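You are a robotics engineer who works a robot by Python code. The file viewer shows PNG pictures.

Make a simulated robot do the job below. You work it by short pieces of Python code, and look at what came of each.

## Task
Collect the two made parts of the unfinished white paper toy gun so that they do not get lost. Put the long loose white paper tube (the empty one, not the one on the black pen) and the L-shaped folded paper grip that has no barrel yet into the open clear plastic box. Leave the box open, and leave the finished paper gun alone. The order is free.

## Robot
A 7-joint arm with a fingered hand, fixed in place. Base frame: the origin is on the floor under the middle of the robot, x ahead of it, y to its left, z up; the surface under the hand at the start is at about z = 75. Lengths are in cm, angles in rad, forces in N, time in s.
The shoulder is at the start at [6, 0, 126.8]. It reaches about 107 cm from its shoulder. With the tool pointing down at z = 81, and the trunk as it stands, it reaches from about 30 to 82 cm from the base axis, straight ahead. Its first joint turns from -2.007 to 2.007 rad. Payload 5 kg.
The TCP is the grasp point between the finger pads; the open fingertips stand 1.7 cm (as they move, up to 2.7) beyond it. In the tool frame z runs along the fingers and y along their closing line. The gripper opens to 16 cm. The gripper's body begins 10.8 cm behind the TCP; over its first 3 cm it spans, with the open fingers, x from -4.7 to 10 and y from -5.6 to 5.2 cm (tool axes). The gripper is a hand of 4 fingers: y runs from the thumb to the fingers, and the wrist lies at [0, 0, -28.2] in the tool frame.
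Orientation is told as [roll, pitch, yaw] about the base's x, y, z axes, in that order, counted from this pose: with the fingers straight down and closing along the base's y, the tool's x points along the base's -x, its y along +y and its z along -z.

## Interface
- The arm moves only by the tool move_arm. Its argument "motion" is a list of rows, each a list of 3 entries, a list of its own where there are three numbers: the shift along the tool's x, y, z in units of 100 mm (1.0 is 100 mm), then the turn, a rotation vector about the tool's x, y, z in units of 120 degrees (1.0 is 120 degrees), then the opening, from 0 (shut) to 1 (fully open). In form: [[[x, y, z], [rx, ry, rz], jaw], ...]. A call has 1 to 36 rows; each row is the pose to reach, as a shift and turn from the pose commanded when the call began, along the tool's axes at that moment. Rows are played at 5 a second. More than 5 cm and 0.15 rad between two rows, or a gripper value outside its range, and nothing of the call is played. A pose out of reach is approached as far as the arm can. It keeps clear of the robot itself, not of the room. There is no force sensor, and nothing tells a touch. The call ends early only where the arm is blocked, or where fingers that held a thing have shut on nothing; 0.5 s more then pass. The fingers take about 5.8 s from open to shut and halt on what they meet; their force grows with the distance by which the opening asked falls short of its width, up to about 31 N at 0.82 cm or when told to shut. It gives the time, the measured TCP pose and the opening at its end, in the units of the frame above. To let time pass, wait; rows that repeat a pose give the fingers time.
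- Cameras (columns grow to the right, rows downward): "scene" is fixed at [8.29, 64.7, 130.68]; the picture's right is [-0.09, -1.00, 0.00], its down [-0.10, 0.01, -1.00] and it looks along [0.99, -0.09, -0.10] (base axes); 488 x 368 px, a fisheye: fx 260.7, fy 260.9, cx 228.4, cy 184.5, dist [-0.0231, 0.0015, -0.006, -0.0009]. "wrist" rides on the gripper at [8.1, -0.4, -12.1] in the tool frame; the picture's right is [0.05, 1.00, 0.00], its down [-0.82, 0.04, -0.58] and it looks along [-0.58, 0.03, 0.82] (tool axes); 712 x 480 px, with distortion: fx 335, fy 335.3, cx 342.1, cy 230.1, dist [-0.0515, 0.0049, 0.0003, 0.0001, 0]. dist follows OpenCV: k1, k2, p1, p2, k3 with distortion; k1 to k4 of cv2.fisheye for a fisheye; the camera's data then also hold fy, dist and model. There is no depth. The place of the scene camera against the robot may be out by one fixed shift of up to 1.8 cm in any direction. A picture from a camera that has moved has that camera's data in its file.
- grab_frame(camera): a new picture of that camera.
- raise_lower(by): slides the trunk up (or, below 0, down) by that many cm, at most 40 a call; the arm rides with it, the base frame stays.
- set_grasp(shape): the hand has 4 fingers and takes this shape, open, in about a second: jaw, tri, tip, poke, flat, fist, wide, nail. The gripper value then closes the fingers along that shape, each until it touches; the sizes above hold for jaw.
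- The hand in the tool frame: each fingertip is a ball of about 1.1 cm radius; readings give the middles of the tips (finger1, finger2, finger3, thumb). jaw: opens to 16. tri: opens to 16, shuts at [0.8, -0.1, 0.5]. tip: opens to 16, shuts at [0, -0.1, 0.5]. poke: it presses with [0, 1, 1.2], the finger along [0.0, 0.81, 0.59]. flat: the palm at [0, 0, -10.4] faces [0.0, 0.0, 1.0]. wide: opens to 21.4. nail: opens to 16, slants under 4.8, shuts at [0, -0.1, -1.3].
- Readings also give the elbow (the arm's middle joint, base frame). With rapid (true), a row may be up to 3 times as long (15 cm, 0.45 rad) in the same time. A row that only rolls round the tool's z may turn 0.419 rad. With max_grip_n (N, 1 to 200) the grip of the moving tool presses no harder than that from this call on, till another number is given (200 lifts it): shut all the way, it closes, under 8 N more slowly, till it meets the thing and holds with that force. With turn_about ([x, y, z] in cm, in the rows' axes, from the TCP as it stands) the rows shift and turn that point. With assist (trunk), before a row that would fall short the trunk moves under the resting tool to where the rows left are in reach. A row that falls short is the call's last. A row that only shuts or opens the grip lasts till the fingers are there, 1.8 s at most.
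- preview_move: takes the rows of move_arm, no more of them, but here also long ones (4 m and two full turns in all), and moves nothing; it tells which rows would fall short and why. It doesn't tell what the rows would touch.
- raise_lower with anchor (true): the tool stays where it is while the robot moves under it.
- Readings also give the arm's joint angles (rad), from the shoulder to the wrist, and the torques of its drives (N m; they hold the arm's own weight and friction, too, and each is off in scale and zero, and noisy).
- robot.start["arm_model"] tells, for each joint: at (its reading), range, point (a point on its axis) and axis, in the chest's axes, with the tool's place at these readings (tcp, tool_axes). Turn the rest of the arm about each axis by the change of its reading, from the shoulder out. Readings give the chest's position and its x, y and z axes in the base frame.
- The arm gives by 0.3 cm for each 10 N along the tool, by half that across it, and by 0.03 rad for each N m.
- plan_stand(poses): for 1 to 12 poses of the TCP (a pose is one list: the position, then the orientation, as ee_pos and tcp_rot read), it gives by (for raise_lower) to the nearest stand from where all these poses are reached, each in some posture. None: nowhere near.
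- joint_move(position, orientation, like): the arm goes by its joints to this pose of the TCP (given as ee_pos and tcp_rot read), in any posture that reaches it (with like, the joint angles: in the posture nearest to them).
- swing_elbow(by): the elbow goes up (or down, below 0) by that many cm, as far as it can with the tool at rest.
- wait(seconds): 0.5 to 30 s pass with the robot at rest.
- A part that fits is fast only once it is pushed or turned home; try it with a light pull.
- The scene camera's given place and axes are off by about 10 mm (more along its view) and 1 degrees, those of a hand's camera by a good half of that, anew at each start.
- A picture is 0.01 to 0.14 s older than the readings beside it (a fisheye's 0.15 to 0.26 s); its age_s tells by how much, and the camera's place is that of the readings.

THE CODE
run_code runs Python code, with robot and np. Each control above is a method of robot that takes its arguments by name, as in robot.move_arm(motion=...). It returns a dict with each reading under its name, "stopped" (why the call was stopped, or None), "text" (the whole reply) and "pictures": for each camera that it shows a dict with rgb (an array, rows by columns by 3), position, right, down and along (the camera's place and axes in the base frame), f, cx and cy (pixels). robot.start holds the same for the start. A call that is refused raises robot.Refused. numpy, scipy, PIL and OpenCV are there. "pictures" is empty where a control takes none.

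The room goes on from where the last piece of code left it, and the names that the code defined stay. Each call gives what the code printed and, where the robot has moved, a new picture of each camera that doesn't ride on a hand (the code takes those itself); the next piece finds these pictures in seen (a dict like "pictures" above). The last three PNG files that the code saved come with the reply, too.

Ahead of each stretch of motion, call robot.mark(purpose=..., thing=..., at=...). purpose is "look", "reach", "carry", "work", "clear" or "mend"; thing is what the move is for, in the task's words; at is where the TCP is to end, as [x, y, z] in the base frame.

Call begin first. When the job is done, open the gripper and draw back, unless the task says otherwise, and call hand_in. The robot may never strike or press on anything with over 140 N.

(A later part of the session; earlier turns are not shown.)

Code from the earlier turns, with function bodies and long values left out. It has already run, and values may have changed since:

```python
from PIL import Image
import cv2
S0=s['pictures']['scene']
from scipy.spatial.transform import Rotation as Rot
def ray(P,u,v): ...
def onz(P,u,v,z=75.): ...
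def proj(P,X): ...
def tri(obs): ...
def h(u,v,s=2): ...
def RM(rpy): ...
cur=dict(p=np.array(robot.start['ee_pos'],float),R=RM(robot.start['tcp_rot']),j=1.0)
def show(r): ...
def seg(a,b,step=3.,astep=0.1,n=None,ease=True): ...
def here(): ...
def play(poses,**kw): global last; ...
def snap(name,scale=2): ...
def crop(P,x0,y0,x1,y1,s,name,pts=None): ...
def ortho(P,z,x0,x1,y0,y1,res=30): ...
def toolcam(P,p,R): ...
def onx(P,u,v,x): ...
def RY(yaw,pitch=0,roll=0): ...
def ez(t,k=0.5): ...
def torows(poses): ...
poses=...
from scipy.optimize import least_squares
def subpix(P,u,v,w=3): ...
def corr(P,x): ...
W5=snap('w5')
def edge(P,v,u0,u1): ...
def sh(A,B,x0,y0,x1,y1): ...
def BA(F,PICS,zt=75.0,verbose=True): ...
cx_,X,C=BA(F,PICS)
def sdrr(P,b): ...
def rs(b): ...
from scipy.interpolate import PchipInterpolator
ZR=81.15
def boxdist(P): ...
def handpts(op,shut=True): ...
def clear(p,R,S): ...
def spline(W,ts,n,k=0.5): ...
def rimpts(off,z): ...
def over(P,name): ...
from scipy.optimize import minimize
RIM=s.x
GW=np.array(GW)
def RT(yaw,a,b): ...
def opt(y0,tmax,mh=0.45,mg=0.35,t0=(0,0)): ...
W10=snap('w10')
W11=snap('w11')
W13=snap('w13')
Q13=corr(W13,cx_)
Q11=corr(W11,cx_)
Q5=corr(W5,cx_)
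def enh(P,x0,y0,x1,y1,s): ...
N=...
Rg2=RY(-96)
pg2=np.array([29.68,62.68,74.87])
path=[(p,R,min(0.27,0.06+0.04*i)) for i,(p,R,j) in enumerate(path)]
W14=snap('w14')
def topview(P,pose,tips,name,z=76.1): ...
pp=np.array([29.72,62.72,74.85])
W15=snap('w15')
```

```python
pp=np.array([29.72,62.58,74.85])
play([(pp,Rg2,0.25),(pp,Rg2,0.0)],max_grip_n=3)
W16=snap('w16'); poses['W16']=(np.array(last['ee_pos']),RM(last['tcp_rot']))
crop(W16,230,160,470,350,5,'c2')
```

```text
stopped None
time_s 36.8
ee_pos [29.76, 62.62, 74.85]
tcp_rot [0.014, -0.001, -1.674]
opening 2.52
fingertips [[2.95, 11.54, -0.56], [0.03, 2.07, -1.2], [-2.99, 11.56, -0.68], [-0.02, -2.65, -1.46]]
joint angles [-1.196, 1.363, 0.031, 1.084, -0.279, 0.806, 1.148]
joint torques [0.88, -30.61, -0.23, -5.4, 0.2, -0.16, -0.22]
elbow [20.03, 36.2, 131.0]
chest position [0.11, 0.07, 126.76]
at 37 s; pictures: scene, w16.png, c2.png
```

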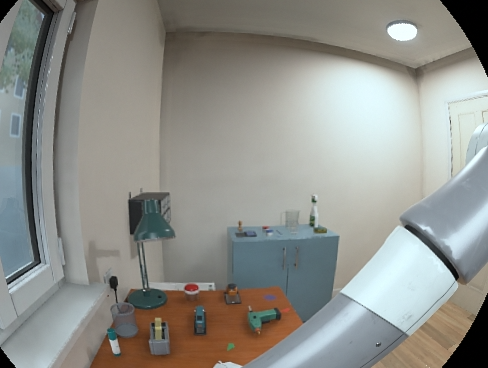

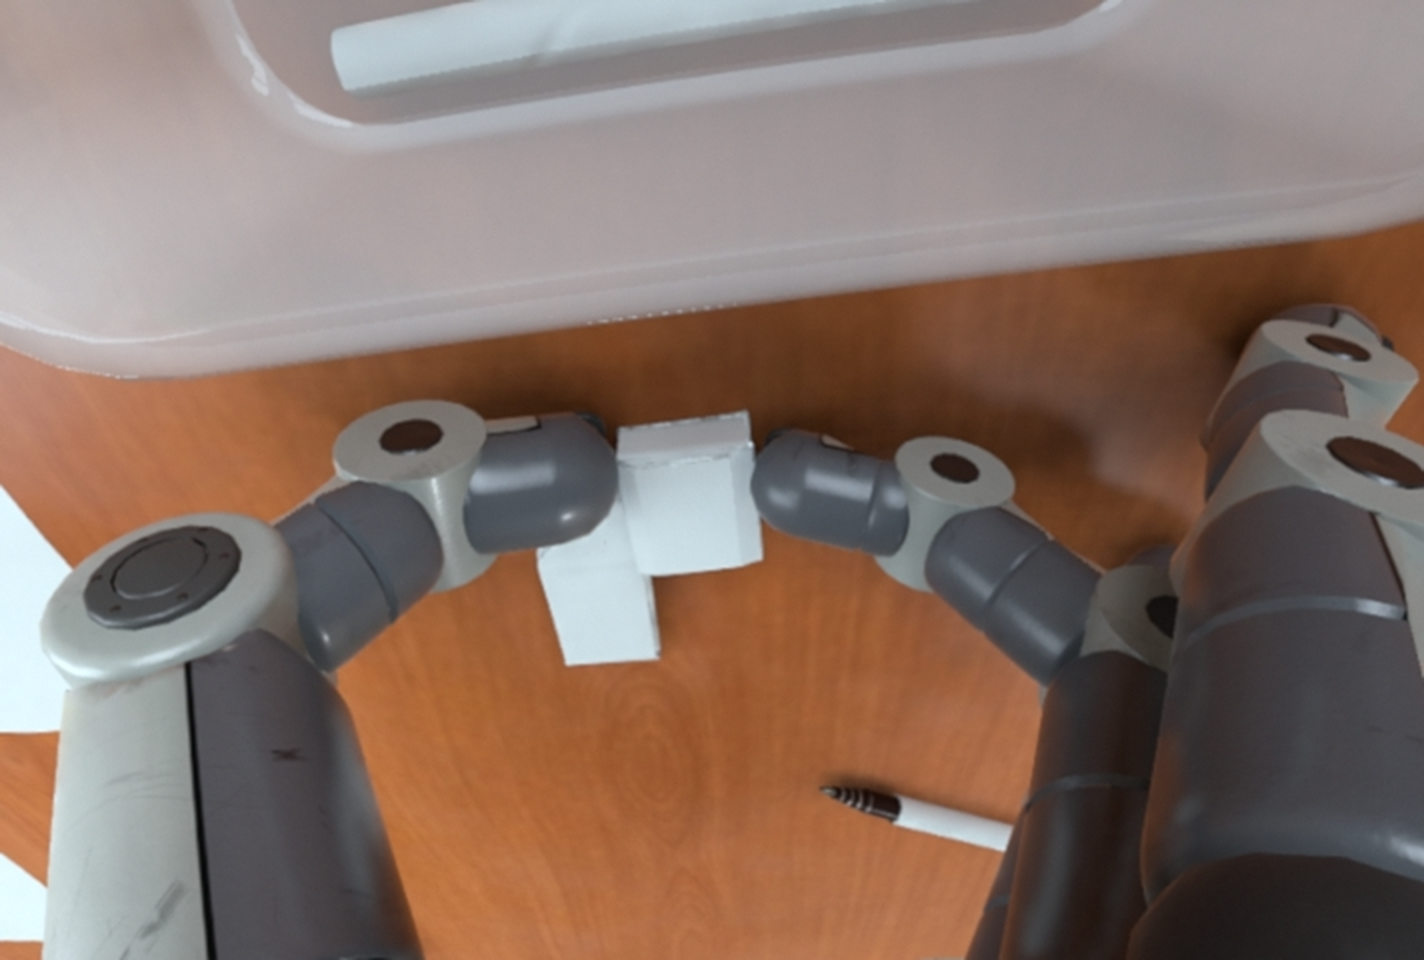

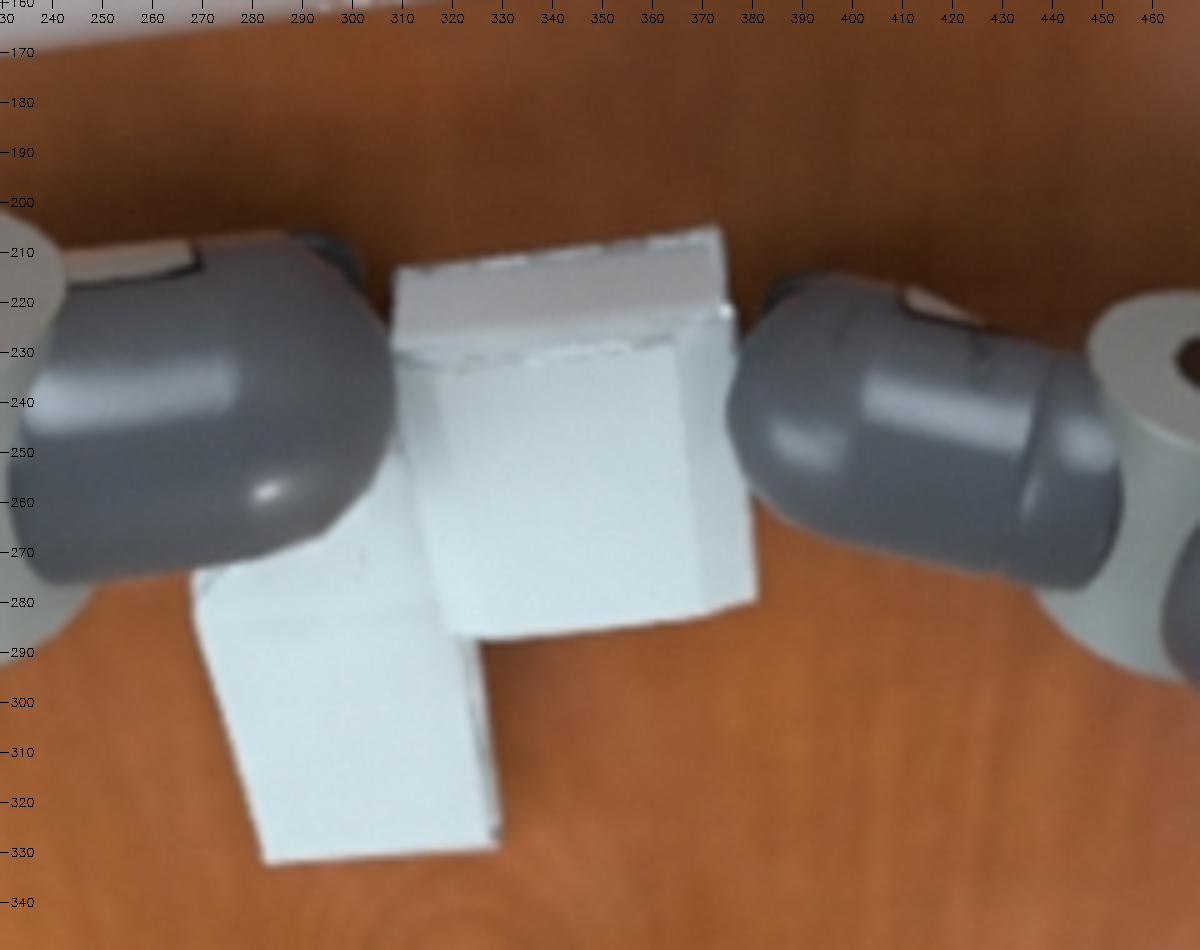

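```python
robot.mark(purpose='carry',thing='L-shaped folded paper grip',at=[30.5,73.5,80])
play([(pp+[0,0,dz],Rg2,0.0) for dz in [0.3,0.8,1.5,2.3]])
W17=snap('w17'); poses['W17']=(np.array(last['ee_pos']),RM(last['tcp_rot']))
crop(W17,230,160,470,350,5,'c2')
```

```text
stopped None
time_s 38.1
ee_pos [29.67, 62.47, 77.2]
tcp_rot [0.0, -0.003, -1.676]
opening 2.44
fingertips [[2.95, 11.26, -0.37], [0.03, 2.07, -1.2], [-3.03, 11.47, -0.65], [-0.02, -2.65, -1.46]]
joint angles [-1.185, 1.314, 0.04, 1.126, -0.276, 0.82, 1.131]
joint torques [0.86, -31.38, -0.93, -7.39, -0.18, -0.2, -0.32]
elbow [20.08, 35.8, 132.87]
chest position [0.12, 0.12, 126.76]
at 38 s; pictures: scene, w17.png, c2.png
```

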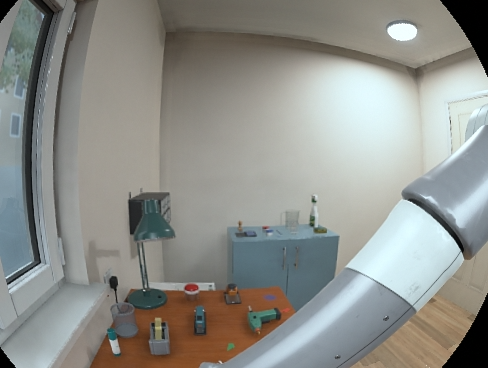

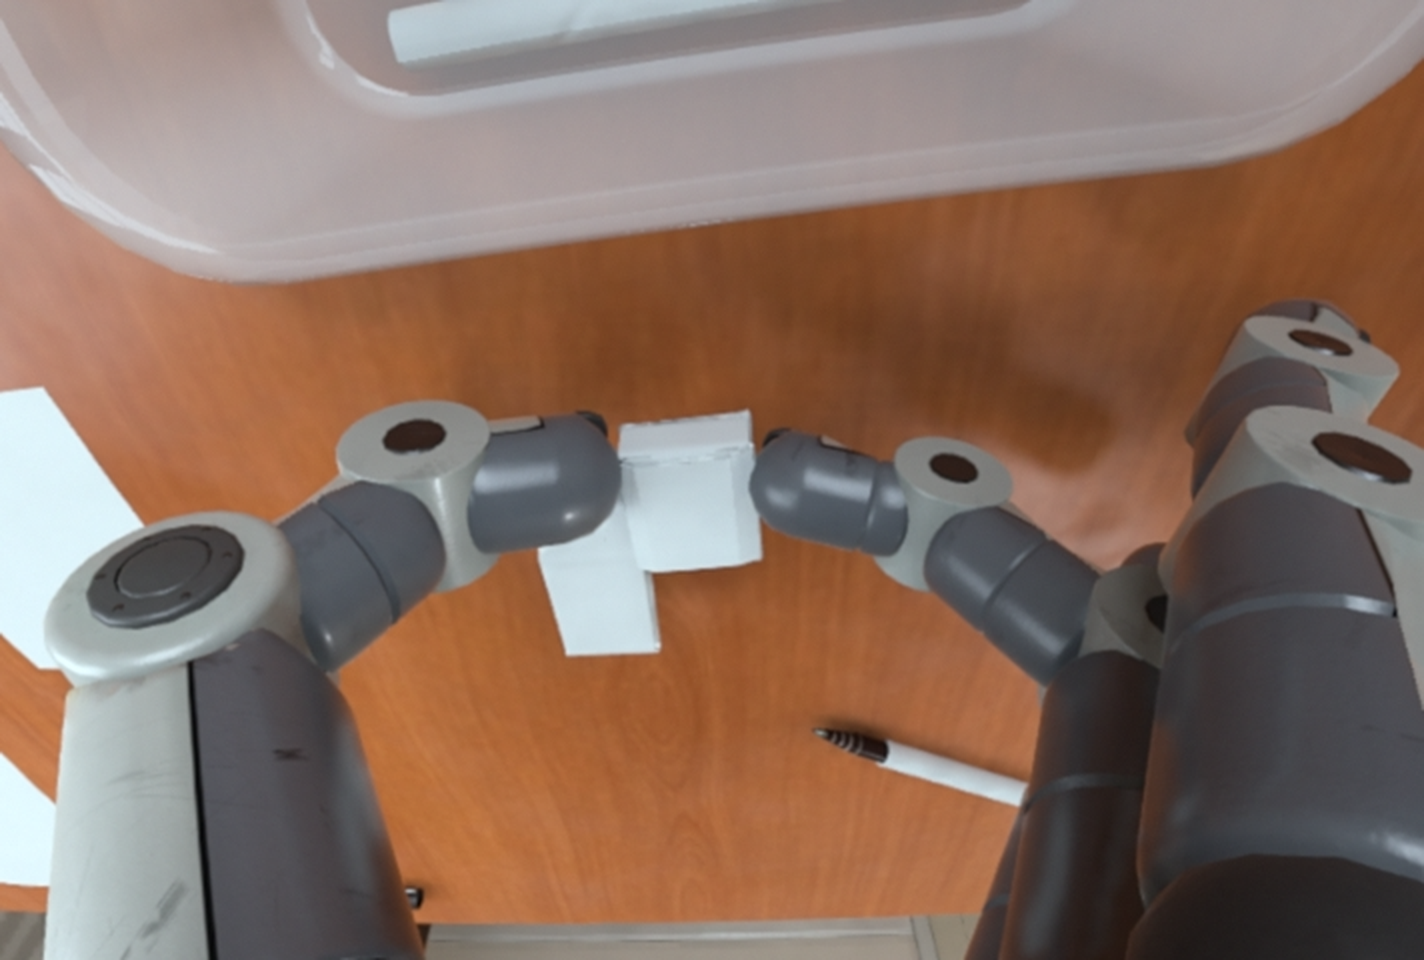

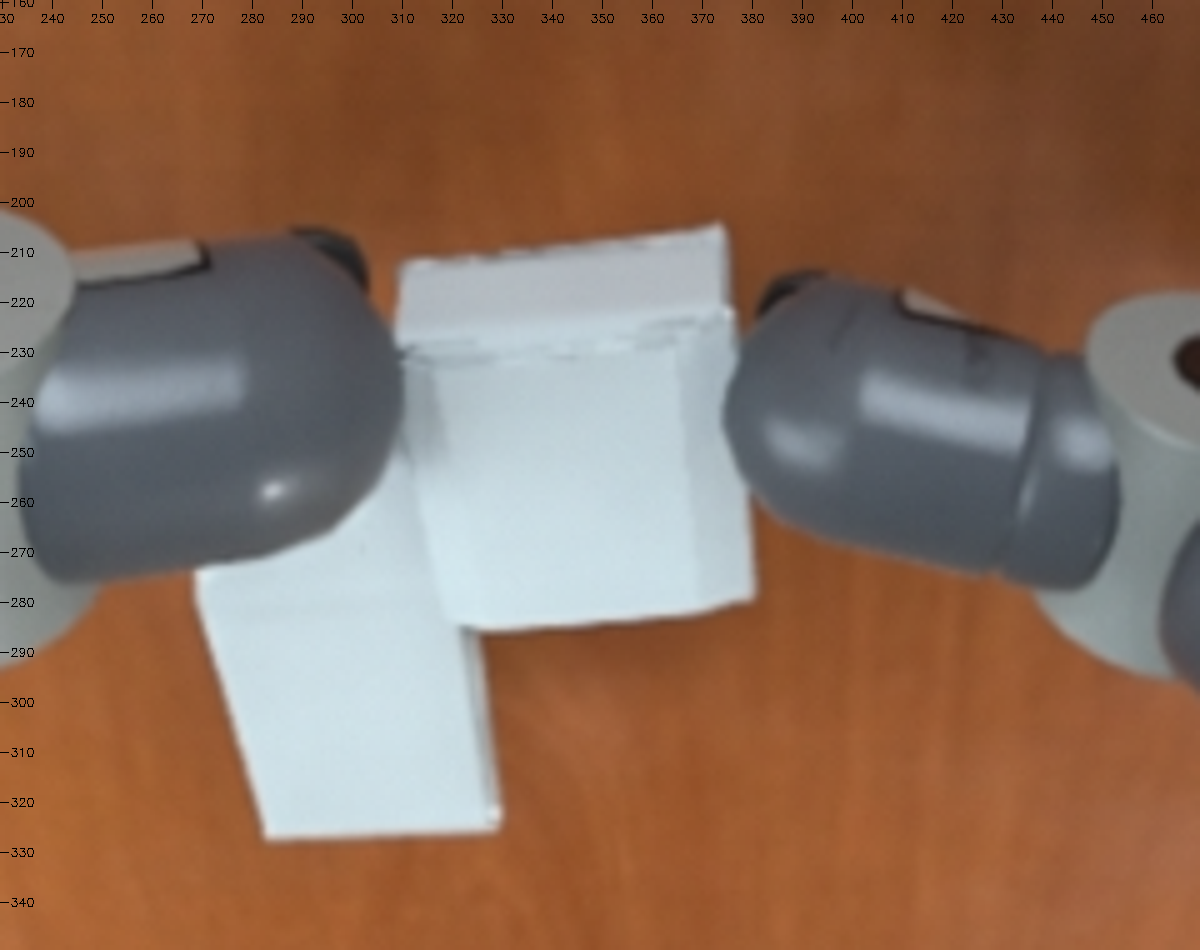

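```python
M={k:np.array([*X[k][:2],z]) for k,z in dict(a=75.33,b=75.72,d=76.15,e=76.15,f=76.18,i=75.33).items()};M['eb']=np.array([30.76,63.82,75.0])
def fitgrip(P,pose,obs):
    T=toolcam(corr(P,cx_),*pose)
    R_init=Rg2.T@Rot.from_euler('z',-8,degrees=True).as_matrix();t_init=Rg2.T@(np.array([30.78,63.36,76.15])-[29.76,62.62,74.85])
    def tf(x,Pw): return (np.atleast_2d(Pw)-M['e'])@(Rot.from_rotvec(x[3:]).as_matrix()@R_init).T+t_init+x[:3]
    s=least_squares(lambda x:np.r_[np.concatenate([proj(T,tf(x,M[k]))[0]-uv for k,uv in obs.items()]),x[:3]/0.1,x[3:]/0.1],np.zeros(6))
    print(s.x[:3],np.degrees(s.x[3:]),s.fun[:-6])
    return np.c_[tf(s.x,GW),np.zeros(len(GW))],tf(s.x,[28.7,60.3,75.55])[0]
GR,com=fitgrip(W17,poses['W17'],dict(a=(282.5,327.7),i=(330,325.7),f=(381,279.5),e=(376.7,221),eb=(374.3,204.3),d=(309,229.5),b=(268.5,278)))
print(com,GR[::6,:3])
HA=np.vstack([handpts(2.45),handpts(3.6,False)])
xs=[opt(y0,tm,t0=(0,30)) for y0,tm in [(-115,45),(-135,40),(-160,40)]]
```

```text
[-0.09  0.25  0.29] [1.37 2.34 1.22] [ 0.17  0.48  0.91 -0.19  1.48 -1.08  2.78  0.75  0.78  1.36 -5.2  -0.49
 -1.61 -0.58]
[-2.66 -1.14 -0.33] [[-7.28 -3.07 -0.05]
 [-2.92 -3.48 -0.6 ]
 [-0.57 -1.64 -0.88]
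 [ 0.27 -1.71 -1.06]
 [ 0.75  1.19 -1.01]
 [-2.32  1.7  -0.9 ]
 [-2.79 -0.92 -0.57]
 [-6.95 -0.43 -0.01]]
-115 45 [  30.77   74.38   80.21 -107.64    6.71   34.52] com 79.1 low 76.0 viol 0.0
-135 40 [  30.77   74.38   80.21 -107.64    6.71   34.52] com 79.1 low 76.0 viol 0.0
-160 40 [  29.96   72.52   81.92 -165.71    0.82   39.99] com 80.47 low 77.01 viol -0.0
at 38 s; pictures: none, as the robot has not moved
```

```python
TA,TB=np.array([25.01,69.98,75.7]),np.array([35.93,70.88,75.7])
def tubed(G):
    t=np.clip((G-TA)@(TB-TA)/((TB-TA)@(TB-TA)),0,1);return np.linalg.norm(G-TA-t[:,None]*(TB-TA),axis=1)-0.5
def opt2(yaw,tmax,mh=0.5,mg=0.5):
    def pose(x): return x[:3],RT(yaw,x[3]*10,x[4]*10)
    def con(x):
        p,R=pose(x);W=p+HA[:,:3]@R.T;G=p+GR[:,:3]@R.T
        sg=-sdrr(G,RIM)-(0.7+0.4*np.clip((ZR-G[:,2])/6,0,1))
        return np.r_[boxdist(W)-HA[:,3]-mh,(W[:,2]-HA[:,3]).min()-76.3,sg-mg,G[:,2].min()-75.8,tubed(G)-0.4,(tmax/10)**2-x[3]**2-x[4]**2]
    def f(x):
        p,R=pose(x);return (p+R@com)[2]+0.02*x[4]**2+0.2*x[3]**2
    x=np.array([RIM[0],RIM[1]+1.5,82.5,0,3.])
    for it in range(16):
        x=minimize(f,x,constraints=[dict(type='ineq',fun=con)],bounds=[(v-0.3,v+0.3) for v in x],method='SLSQP',options=dict(maxiter=8)).x
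    p,R=pose(x);print(yaw,x*[1,1,1,10,10],'com',(p+R@com),'low',round((p+GR[:,:3]@R.T)[:,2].min(),2),'viol',round(con(x).min(),2))
    return x
sol={y:opt2(y,42) for y in [-110,-116,-122,-130]}
```

```text
-110 [30.8  74.46 80.48  7.81 33.11] com [28.84 72.56 79.45] low 76.42 viol -0.0
-116 [30.34 74.04 80.63  6.94 33.85] com [28.21 72.37 79.55] low 76.49 viol -0.0
-122 [30.54 73.37 81.65 -0.93 40.93] com [28.41 72.09 80.14] low 76.57 viol -0.0
-130 [29.66 74.54 81.52  6.07 36.67] com [27.23 73.49 80.31] low 77.11 viol 0.0
at 38 s; pictures: none, as the robot has not moved
```

```python
def spline2(W,ts,n,k=0.5):
    f=PchipInterpolator(ts,np.array(W,float)); out=[]
    for i in range(1,n+1):
        w=f(ez(i/n,k)*ts[-1]); out.append((w[:3],RT(w[3],w[4],w[5]),w[6]))
    return out
x=sol[-116]
path=spline2([[*cur['p'],-96,0,0,0],[29.75,63.1,82.5,-97,0.5,3,0],[30.0,68,87,-105,3,17,0],[30.3,73.7,86.3,-114.5,6,30,0],[x[0],x[1],82.6,-116,x[3]*10,x[4]*10,0]],[0,1.1,2.4,3.7,4.7],21)
for p,R,j in path: print(p,np.array(clear(p,R,handpts(2.45))),np.array(clear(p,R,GR)))
fin=(x[:3],RT(-116,x[3]*10,x[4]*10),0.)
print(robot.preview_move(motion=torows(path+[fin]))['text'])
```

```text
[29.72 62.59 77.84] [ 2.98 77.14] [ 5.11 77.42]
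[29.72 62.62 78.67] [ 2.95 77.95] [ 4.8  78.23]
[29.73 62.69 79.61] [ 2.87 78.85] [ 4.57 79.11]
[29.73 62.79 80.61] [ 2.74 79.8 ] [ 4.41 80.04]
[29.74 62.94 81.63] [ 2.86 80.75] [ 4.25 80.96]
[29.75 63.14 82.65] [ 3.25 81.68] [ 4.3  81.86]
[29.78 63.67 83.8 ] [ 3.84 82.67] [ 4.38 82.78]
[29.83 64.63 85.02] [ 4.68 83.64] [ 4.62 83.66]
[29.89 65.86 86.11] [ 5.27 84.43] [ 5.16 84.35]
[29.96 67.18 86.84] [ 5.82 84.85] [ 5.56 84.68]
[30.02 68.39 87.  ] [ 5.85 84.73] [ 5.21 84.49]
[30.09 69.83 86.94] [ 5.64 84.38] [ 4.16 84.09]
[30.17 71.36 86.81] [ 4.99 83.97] [ 2.84 83.63]
[30.24 72.67 86.64] [ 4.   83.54] [ 2.05 83.17]
[30.29 73.51 86.43] [ 3.29 83.13] [ 1.6  82.74]
[30.31 73.76 86.16] [ 2.88 82.73] [ 1.3  82.33]
[30.32 73.87 85.59] [ 2.38 82.06] [ 0.88 81.65]
[30.33 73.96 84.82] [ 1.89 81.21] [ 0.61 80.8 ]
[30.34 74.01 84.01] [ 1.59 80.34] [ 0.65 79.92]
[30.34 74.03 83.24] [ 1.41 79.54] [ 0.66 79.12]
[30.34 74.04 82.6 ] [ 1.2  78.88] [ 0.64 78.46]
every row is in reach
fingertips at the last pose, as now bent (base frame): [[41.6, 71.4, 81.4], [32.1, 72.4, 81.5], [39.5, 66.7, 78.2], [27.7, 74.2, 82.2]]
at 38 s; pictures: scene
```

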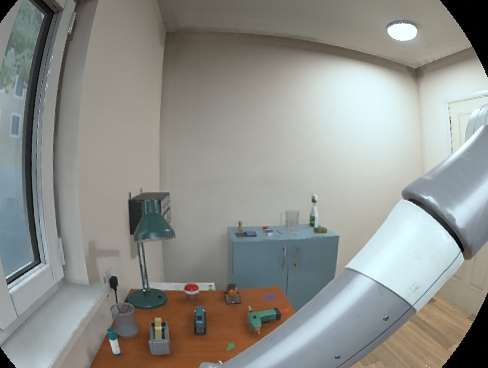

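```python
robot.mark(purpose='carry',thing='L-shaped folded paper grip',at=[30.3,74.0,80.6])
path=spline2([[*cur['p'],-96,0,0,0],[29.75,63.1,82.5,-97,0.5,3,0],[30.0,68,87,-105,3,17,0],[x[0],x[1]+0.1,85.8,-116,x[3]*10,x[4]*10,0]],[0,1.1,2.4,3.9],18)
play(path)
W18=snap('w18'); poses['W18']=(np.array(last['ee_pos']),RM(last['tcp_rot'])); over(W18,'w18')
crop(W18,230,160,470,350,5,'c2')
```

```text
stopped None
time_s 42.1
ee_pos [30.42, 74.04, 85.9]
tcp_rot [-0.136, 0.591, -2.067]
opening 2.44
fingertips [[2.95, 11.26, -0.37], [0.03, 2.07, -1.2], [-3.03, 11.47, -0.65], [-0.02, -2.65, -1.46]]
joint angles [-1.182, 1.138, 0.08, 1.415, 0.113, -0.01, 1.538]
joint torques [0.8, -30.78, -0.94, -7.27, -0.03, -1.47, -0.11]
elbow [19.79, 34.18, 139.51]
chest position [0.1, 0.12, 126.76]
at 42 s; pictures: scene, w18.png, c2.png
```

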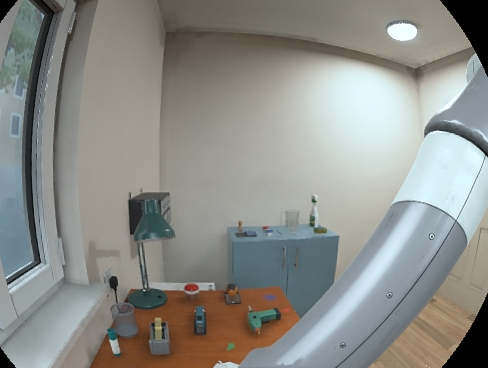

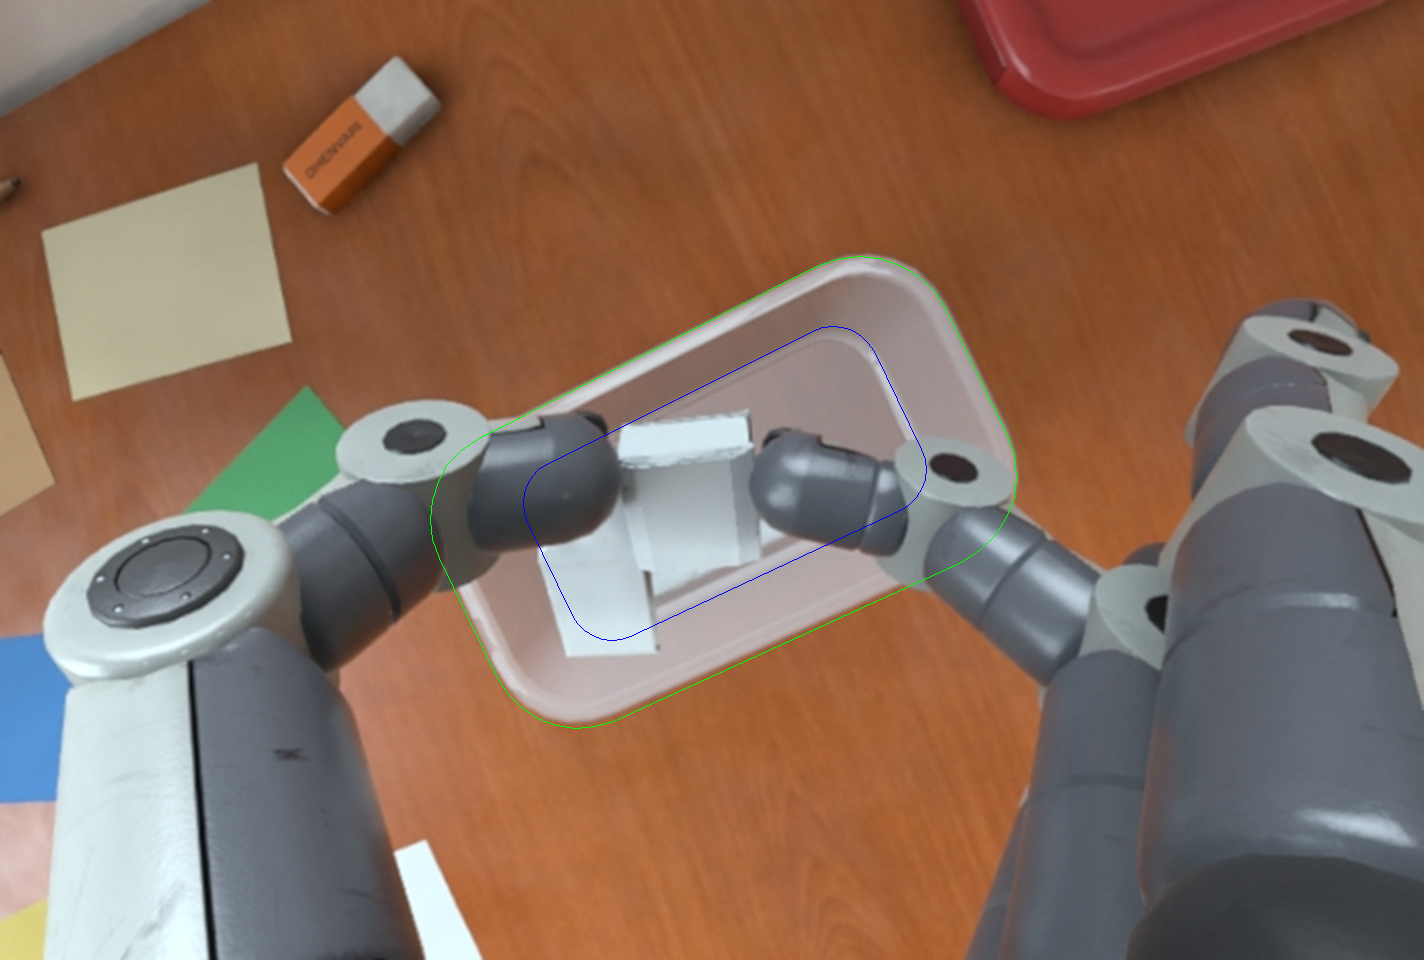

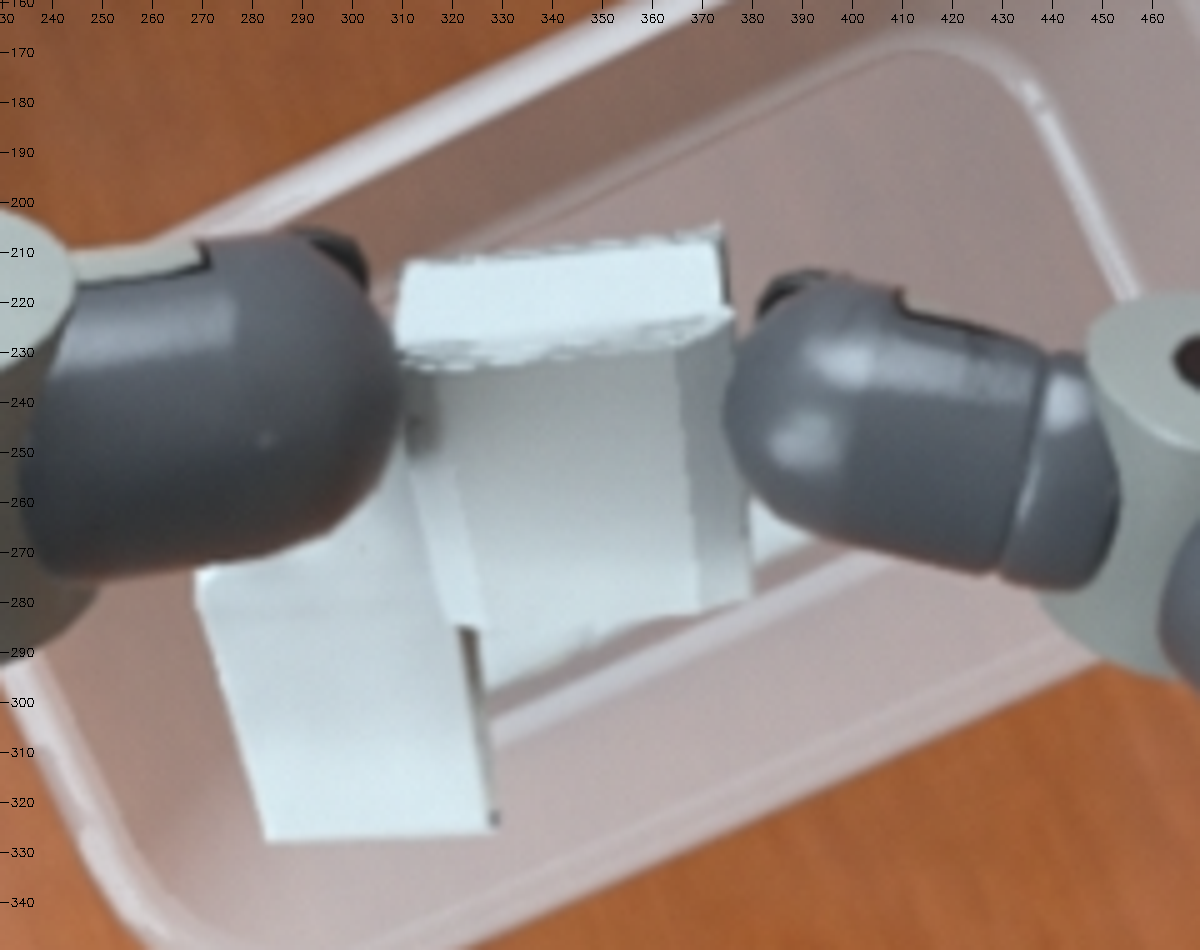

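```python
path=seg(here(),(x[:3]+[0,0.05,0],fin[1],0.),n=7)
pv=robot.preview_move(motion=torows(path))['text'];print(pv)
if pv.startswith('every'):
    play(path)
    W19=snap('w19'); poses['W19']=(np.array(last['ee_pos']),RM(last['tcp_rot'])); over(W19,'w19')
    print(clear(*poses['W19'],handpts(2.45)),clear(*poses['W19'],handpts(3.6,False)),clear(*poses['W19'],handpts(4.2,False)),clear(*poses['W19'],GR))
```

```text
every row is in reach
fingertips at the last pose, as now bent (base frame): [[41.6, 71.4, 81.4], [32.1, 72.5, 81.5], [39.5, 66.8, 78.2], [27.7, 74.3, 82.2]]
stopped None
time_s 43.9
ee_pos [30.33, 74.09, 80.75]
tcp_rot [-0.137, 0.589, -2.063]
opening 2.44
fingertips [[2.95, 11.26, -0.37], [0.03, 2.07, -1.2], [-3.03, 11.47, -0.65], [-0.02, -2.65, -1.46]]
joint angles [-1.176, 1.253, 0.089, 1.339, 0.127, -0.056, 1.531]
joint torques [1.06, -32.3, -0.31, -6.29, -0.08, -1.36, -0.23]
elbow [20.41, 35.29, 135.36]
chest position [0.11, 0.09, 126.76]
(np.float64(0.6730229864315845), np.float64(77.03221702821331)) (np.float64(0.5691400021063524), np.float64(77.67846655588201)) (np.float64(0.4947286170977133), np.float64(77.67846655588201)) (np.float64(0.5571354541835174), np.float64(76.60781885152599))
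at 44 s; pictures: scene, w19.png
```

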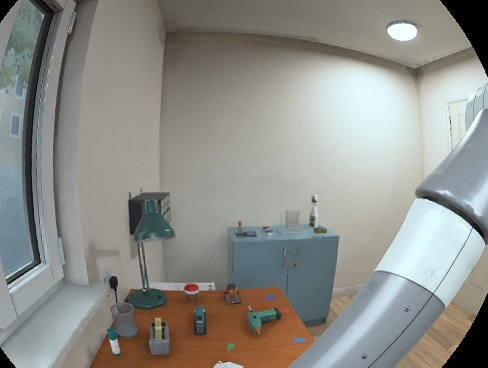

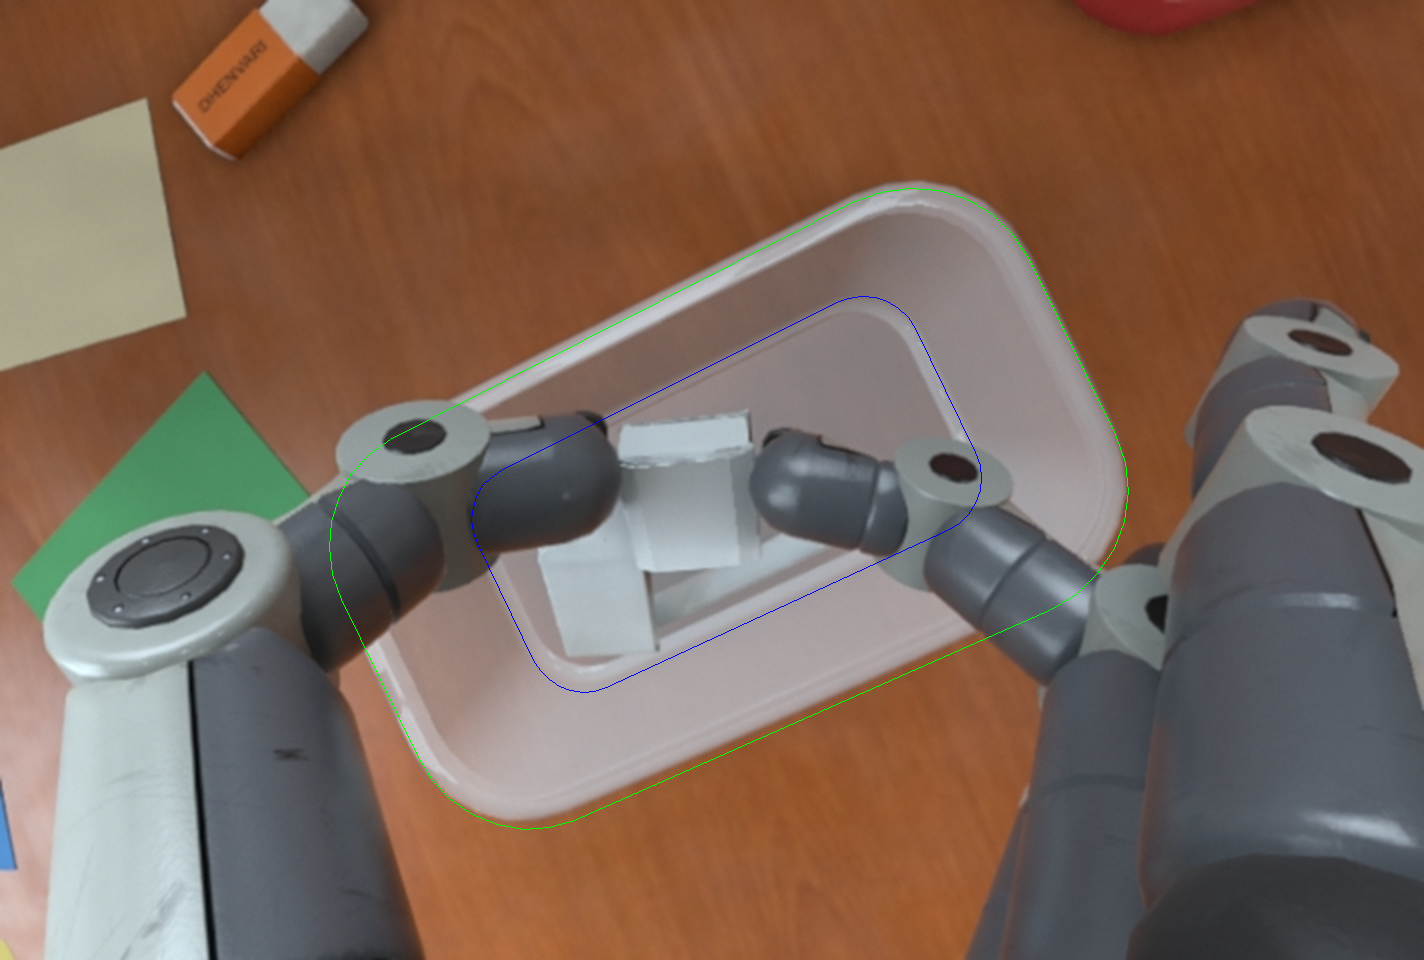

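```python
robot.mark(purpose='clear',thing='L-shaped folded paper grip',at=[30.3,74.1,80.6])
play([(cur['p'].copy(),cur['R'],0.235)])
W20=snap('w20'); poses['W20']=(np.array(last['ee_pos']),RM(last['tcp_rot'])); over(W20,'w20')
crop(W20,230,140,500,360,5,'c2')
```

```text
stopped None
time_s 45.3
ee_pos [30.34, 74.1, 80.76]
tcp_rot [-0.137, 0.589, -2.063]
opening 3.75
fingertips [[3.06, 12.29, -1.34], [0.02, 2.86, -1.2], [-3.02, 12.5, -1.33], [-0.07, -3.16, -1.45]]
joint angles [-1.176, 1.253, 0.089, 1.34, 0.127, -0.056, 1.531]
joint torques [1.13, -31.21, -0.79, -7.17, -0.08, -1.41, -0.19]
elbow [20.41, 35.29, 135.36]
chest position [0.11, 0.1, 126.76]
at 45 s; pictures: scene, w20.png, c2.png
```

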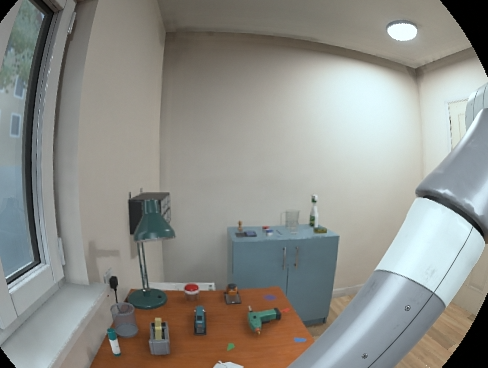

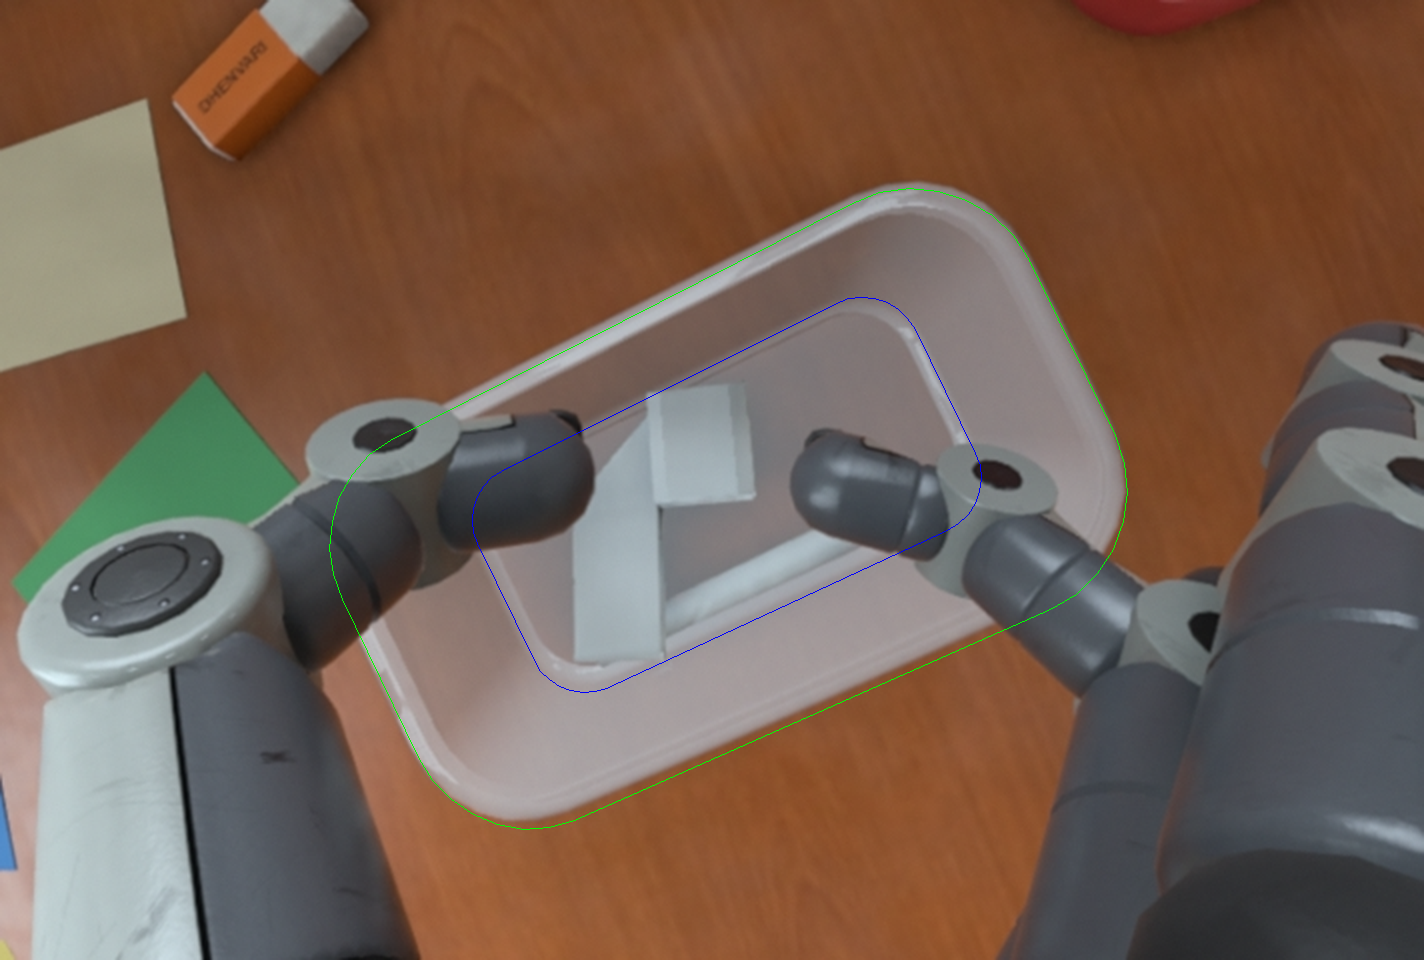

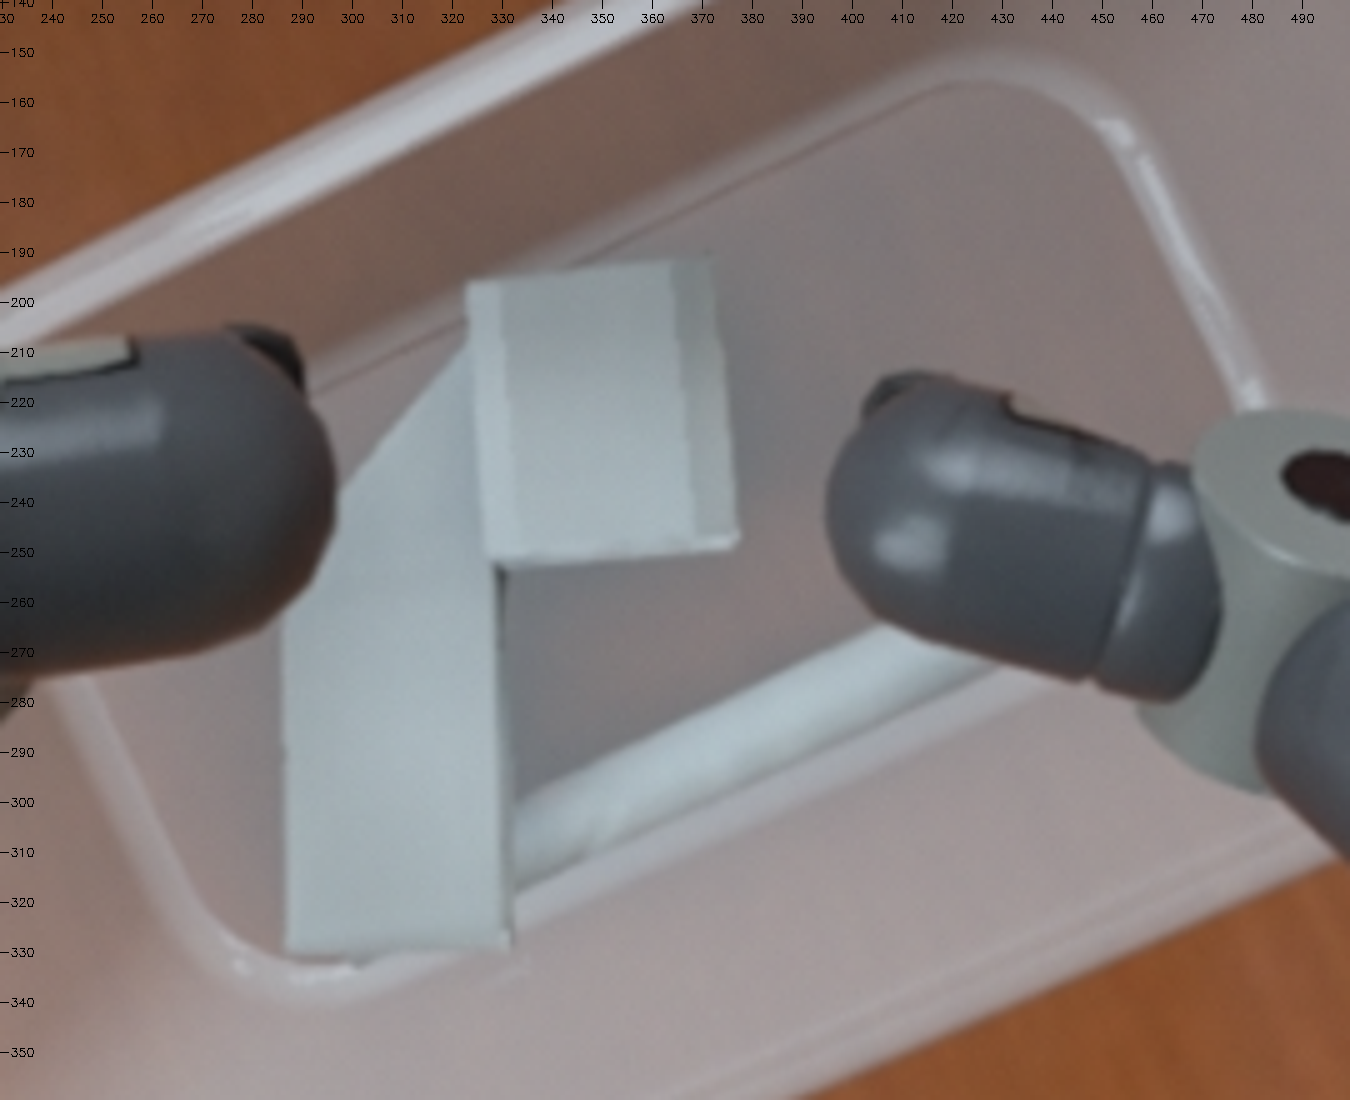

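```python
path=spline2([[*cur['p'],-116,x[3]*10,x[4]*10,0.235],[30.35,73.8,86,-116,x[3]*10,x[4]*10,0.24],[30.6,70,95,-113,4,30,0.62],[31,64,102,-108,0,24,1.0]],[0,1,2.3,3.6],20)
print(min(clear(p,R,handpts(j*16,False))[0] for p,R,j in path))
pv=robot.preview_move(motion=torows(path))['text'];print(pv)
if pv.startswith('every'):
    robot.mark(purpose='clear',thing='open clear plastic box',at=[31,64,102])
    play(path)
    W21=snap('w21'); over(W21,'w21')
    S1=robot.grab_frame(camera='scene')['pictures']['scene']
    Image.fromarray(np.vstack([S0['rgb'][270:,90:340],S1['rgb'][270:,90:340]])).resize((1250,980),Image.LANCZOS).save('s.png')
```

```text
0.687534131275149
every row is in reach
fingertips at the last pose, as now bent (base frame): [[43.4, 62.1, 104.5], [33.6, 62.5, 103.2], [41.8, 56.9, 102.1], [27.8, 64.3, 103.3]]
stopped None
time_s 49.8
ee_pos [30.99, 63.89, 102.03]
tcp_rot [-0.004, 0.419, -1.884]
opening 16.01
fingertips [[3.02, 12.2, -1.2], [-0.02, 9.1, 0.58], [-3.0, 12.45, -1.48], [0.01, -9.04, 0.56]]
joint angles [-1.15, 0.689, 0.045, 1.712, -0.075, 0.374, 1.382]
joint torques [0.3, -27.43, -0.81, -8.85, -0.24, -0.91, -0.21]
elbow [17.15, 25.39, 154.1]
chest position [0.12, 0.12, 126.78]
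at 50 s; pictures: scene, w21.png, s.png
```

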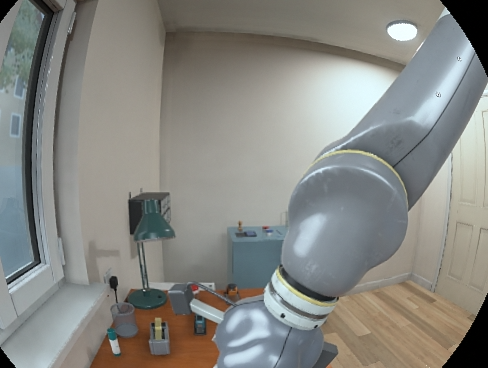

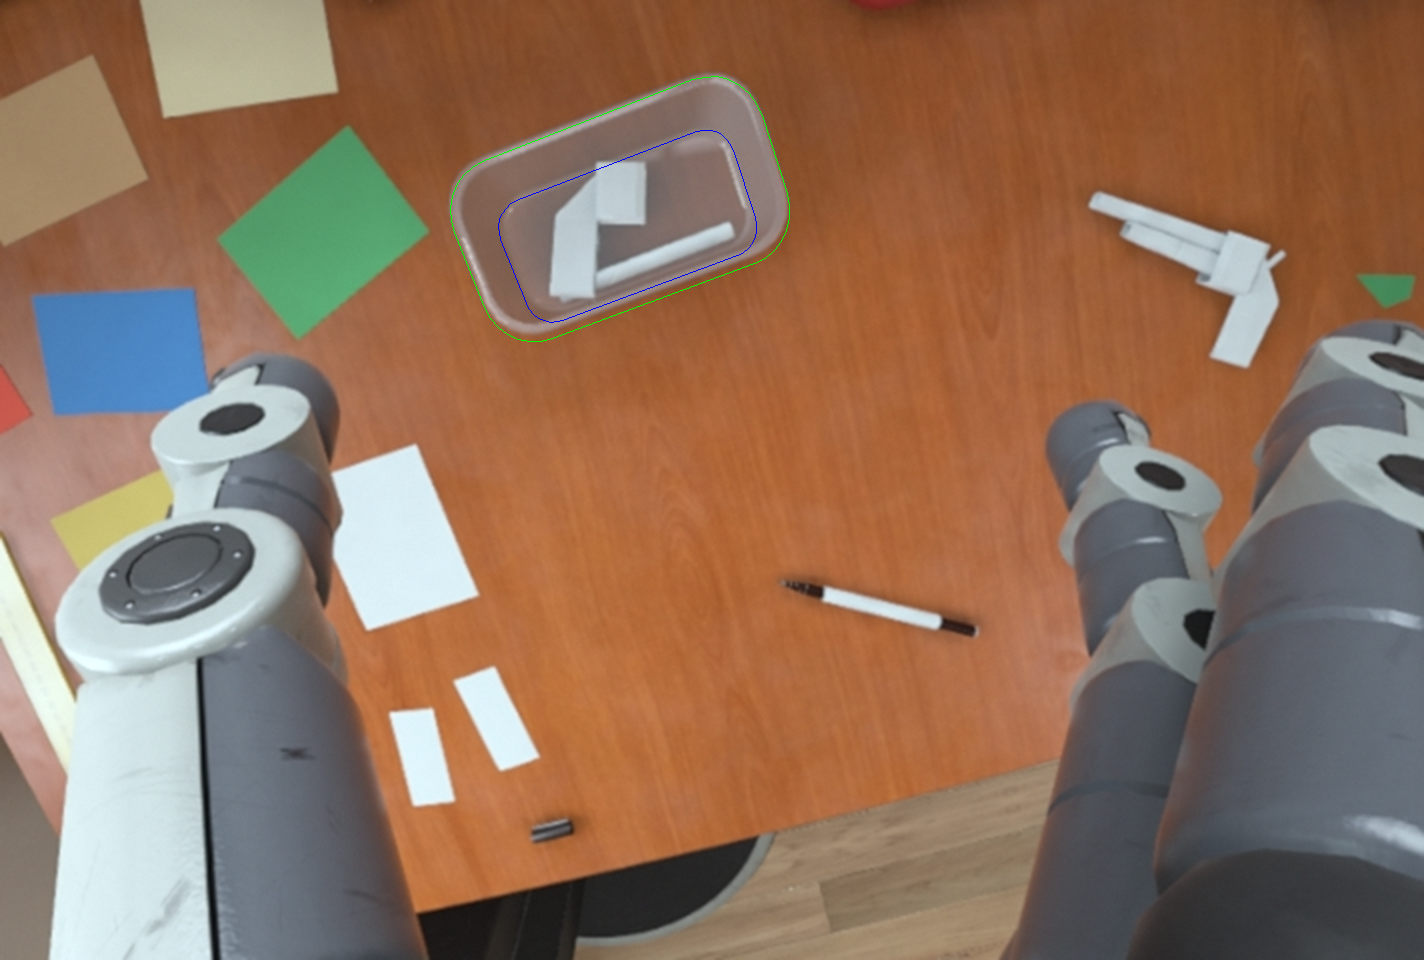

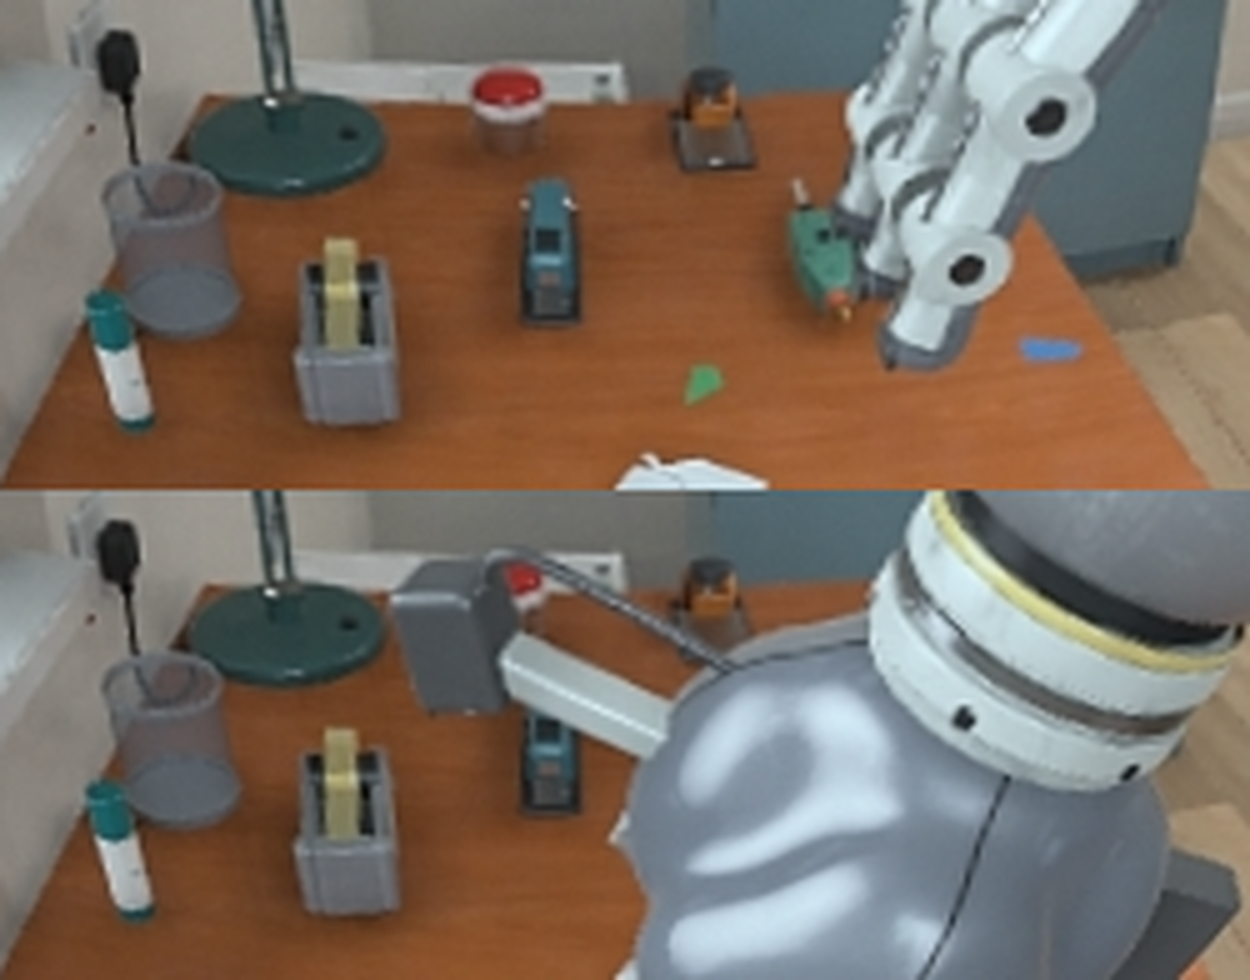

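```python
Q21=corr(W21,cx_);Q20=corr(W20,cx_)
print('gun',onz(Q21,*h(1094,200),75.3),X['gunA']);print('pen',onz(Q21,*h(780,582),75.4),X['pentip'],onz(Q21,*h(978,631),75.4),X['penend'])
for n,a,b in [('d',(323,196),(596,162)),('f',(377.5,249.5),(645,223)),('a',(286.5,330),(550,295)),('i',(332,329),(594,297))]: print(n,tri([(Q20,*a),(Q21,*h(*b))]))
```

```text
gun [57.17 67.11 75.3 ] [57.29 67.02 75.14]
pen [33.43 48.9  75.4 ] [33.36 48.67 75.4 ] [45.45 41.89 75.4 ] [45.29 41.71 75.4 ]
d (array([29.32, 75.98, 77.24]), [0.01963042867134337, 0.019630428671332106])
f (array([31.01, 72.27, 76.73]), [0.01428768869383506, 0.014287688693834757])
a (array([24.72, 69.88, 76.86]), [0.015403775413075806, 0.015403775413069998])
i (array([27.13, 69.11, 76.89]), [0.0014485447689135318, 0.00144854476890276])
at 50 s; pictures: none, as the robot has not moved
```

Request:
hand_in()

```text
Handed in.
```

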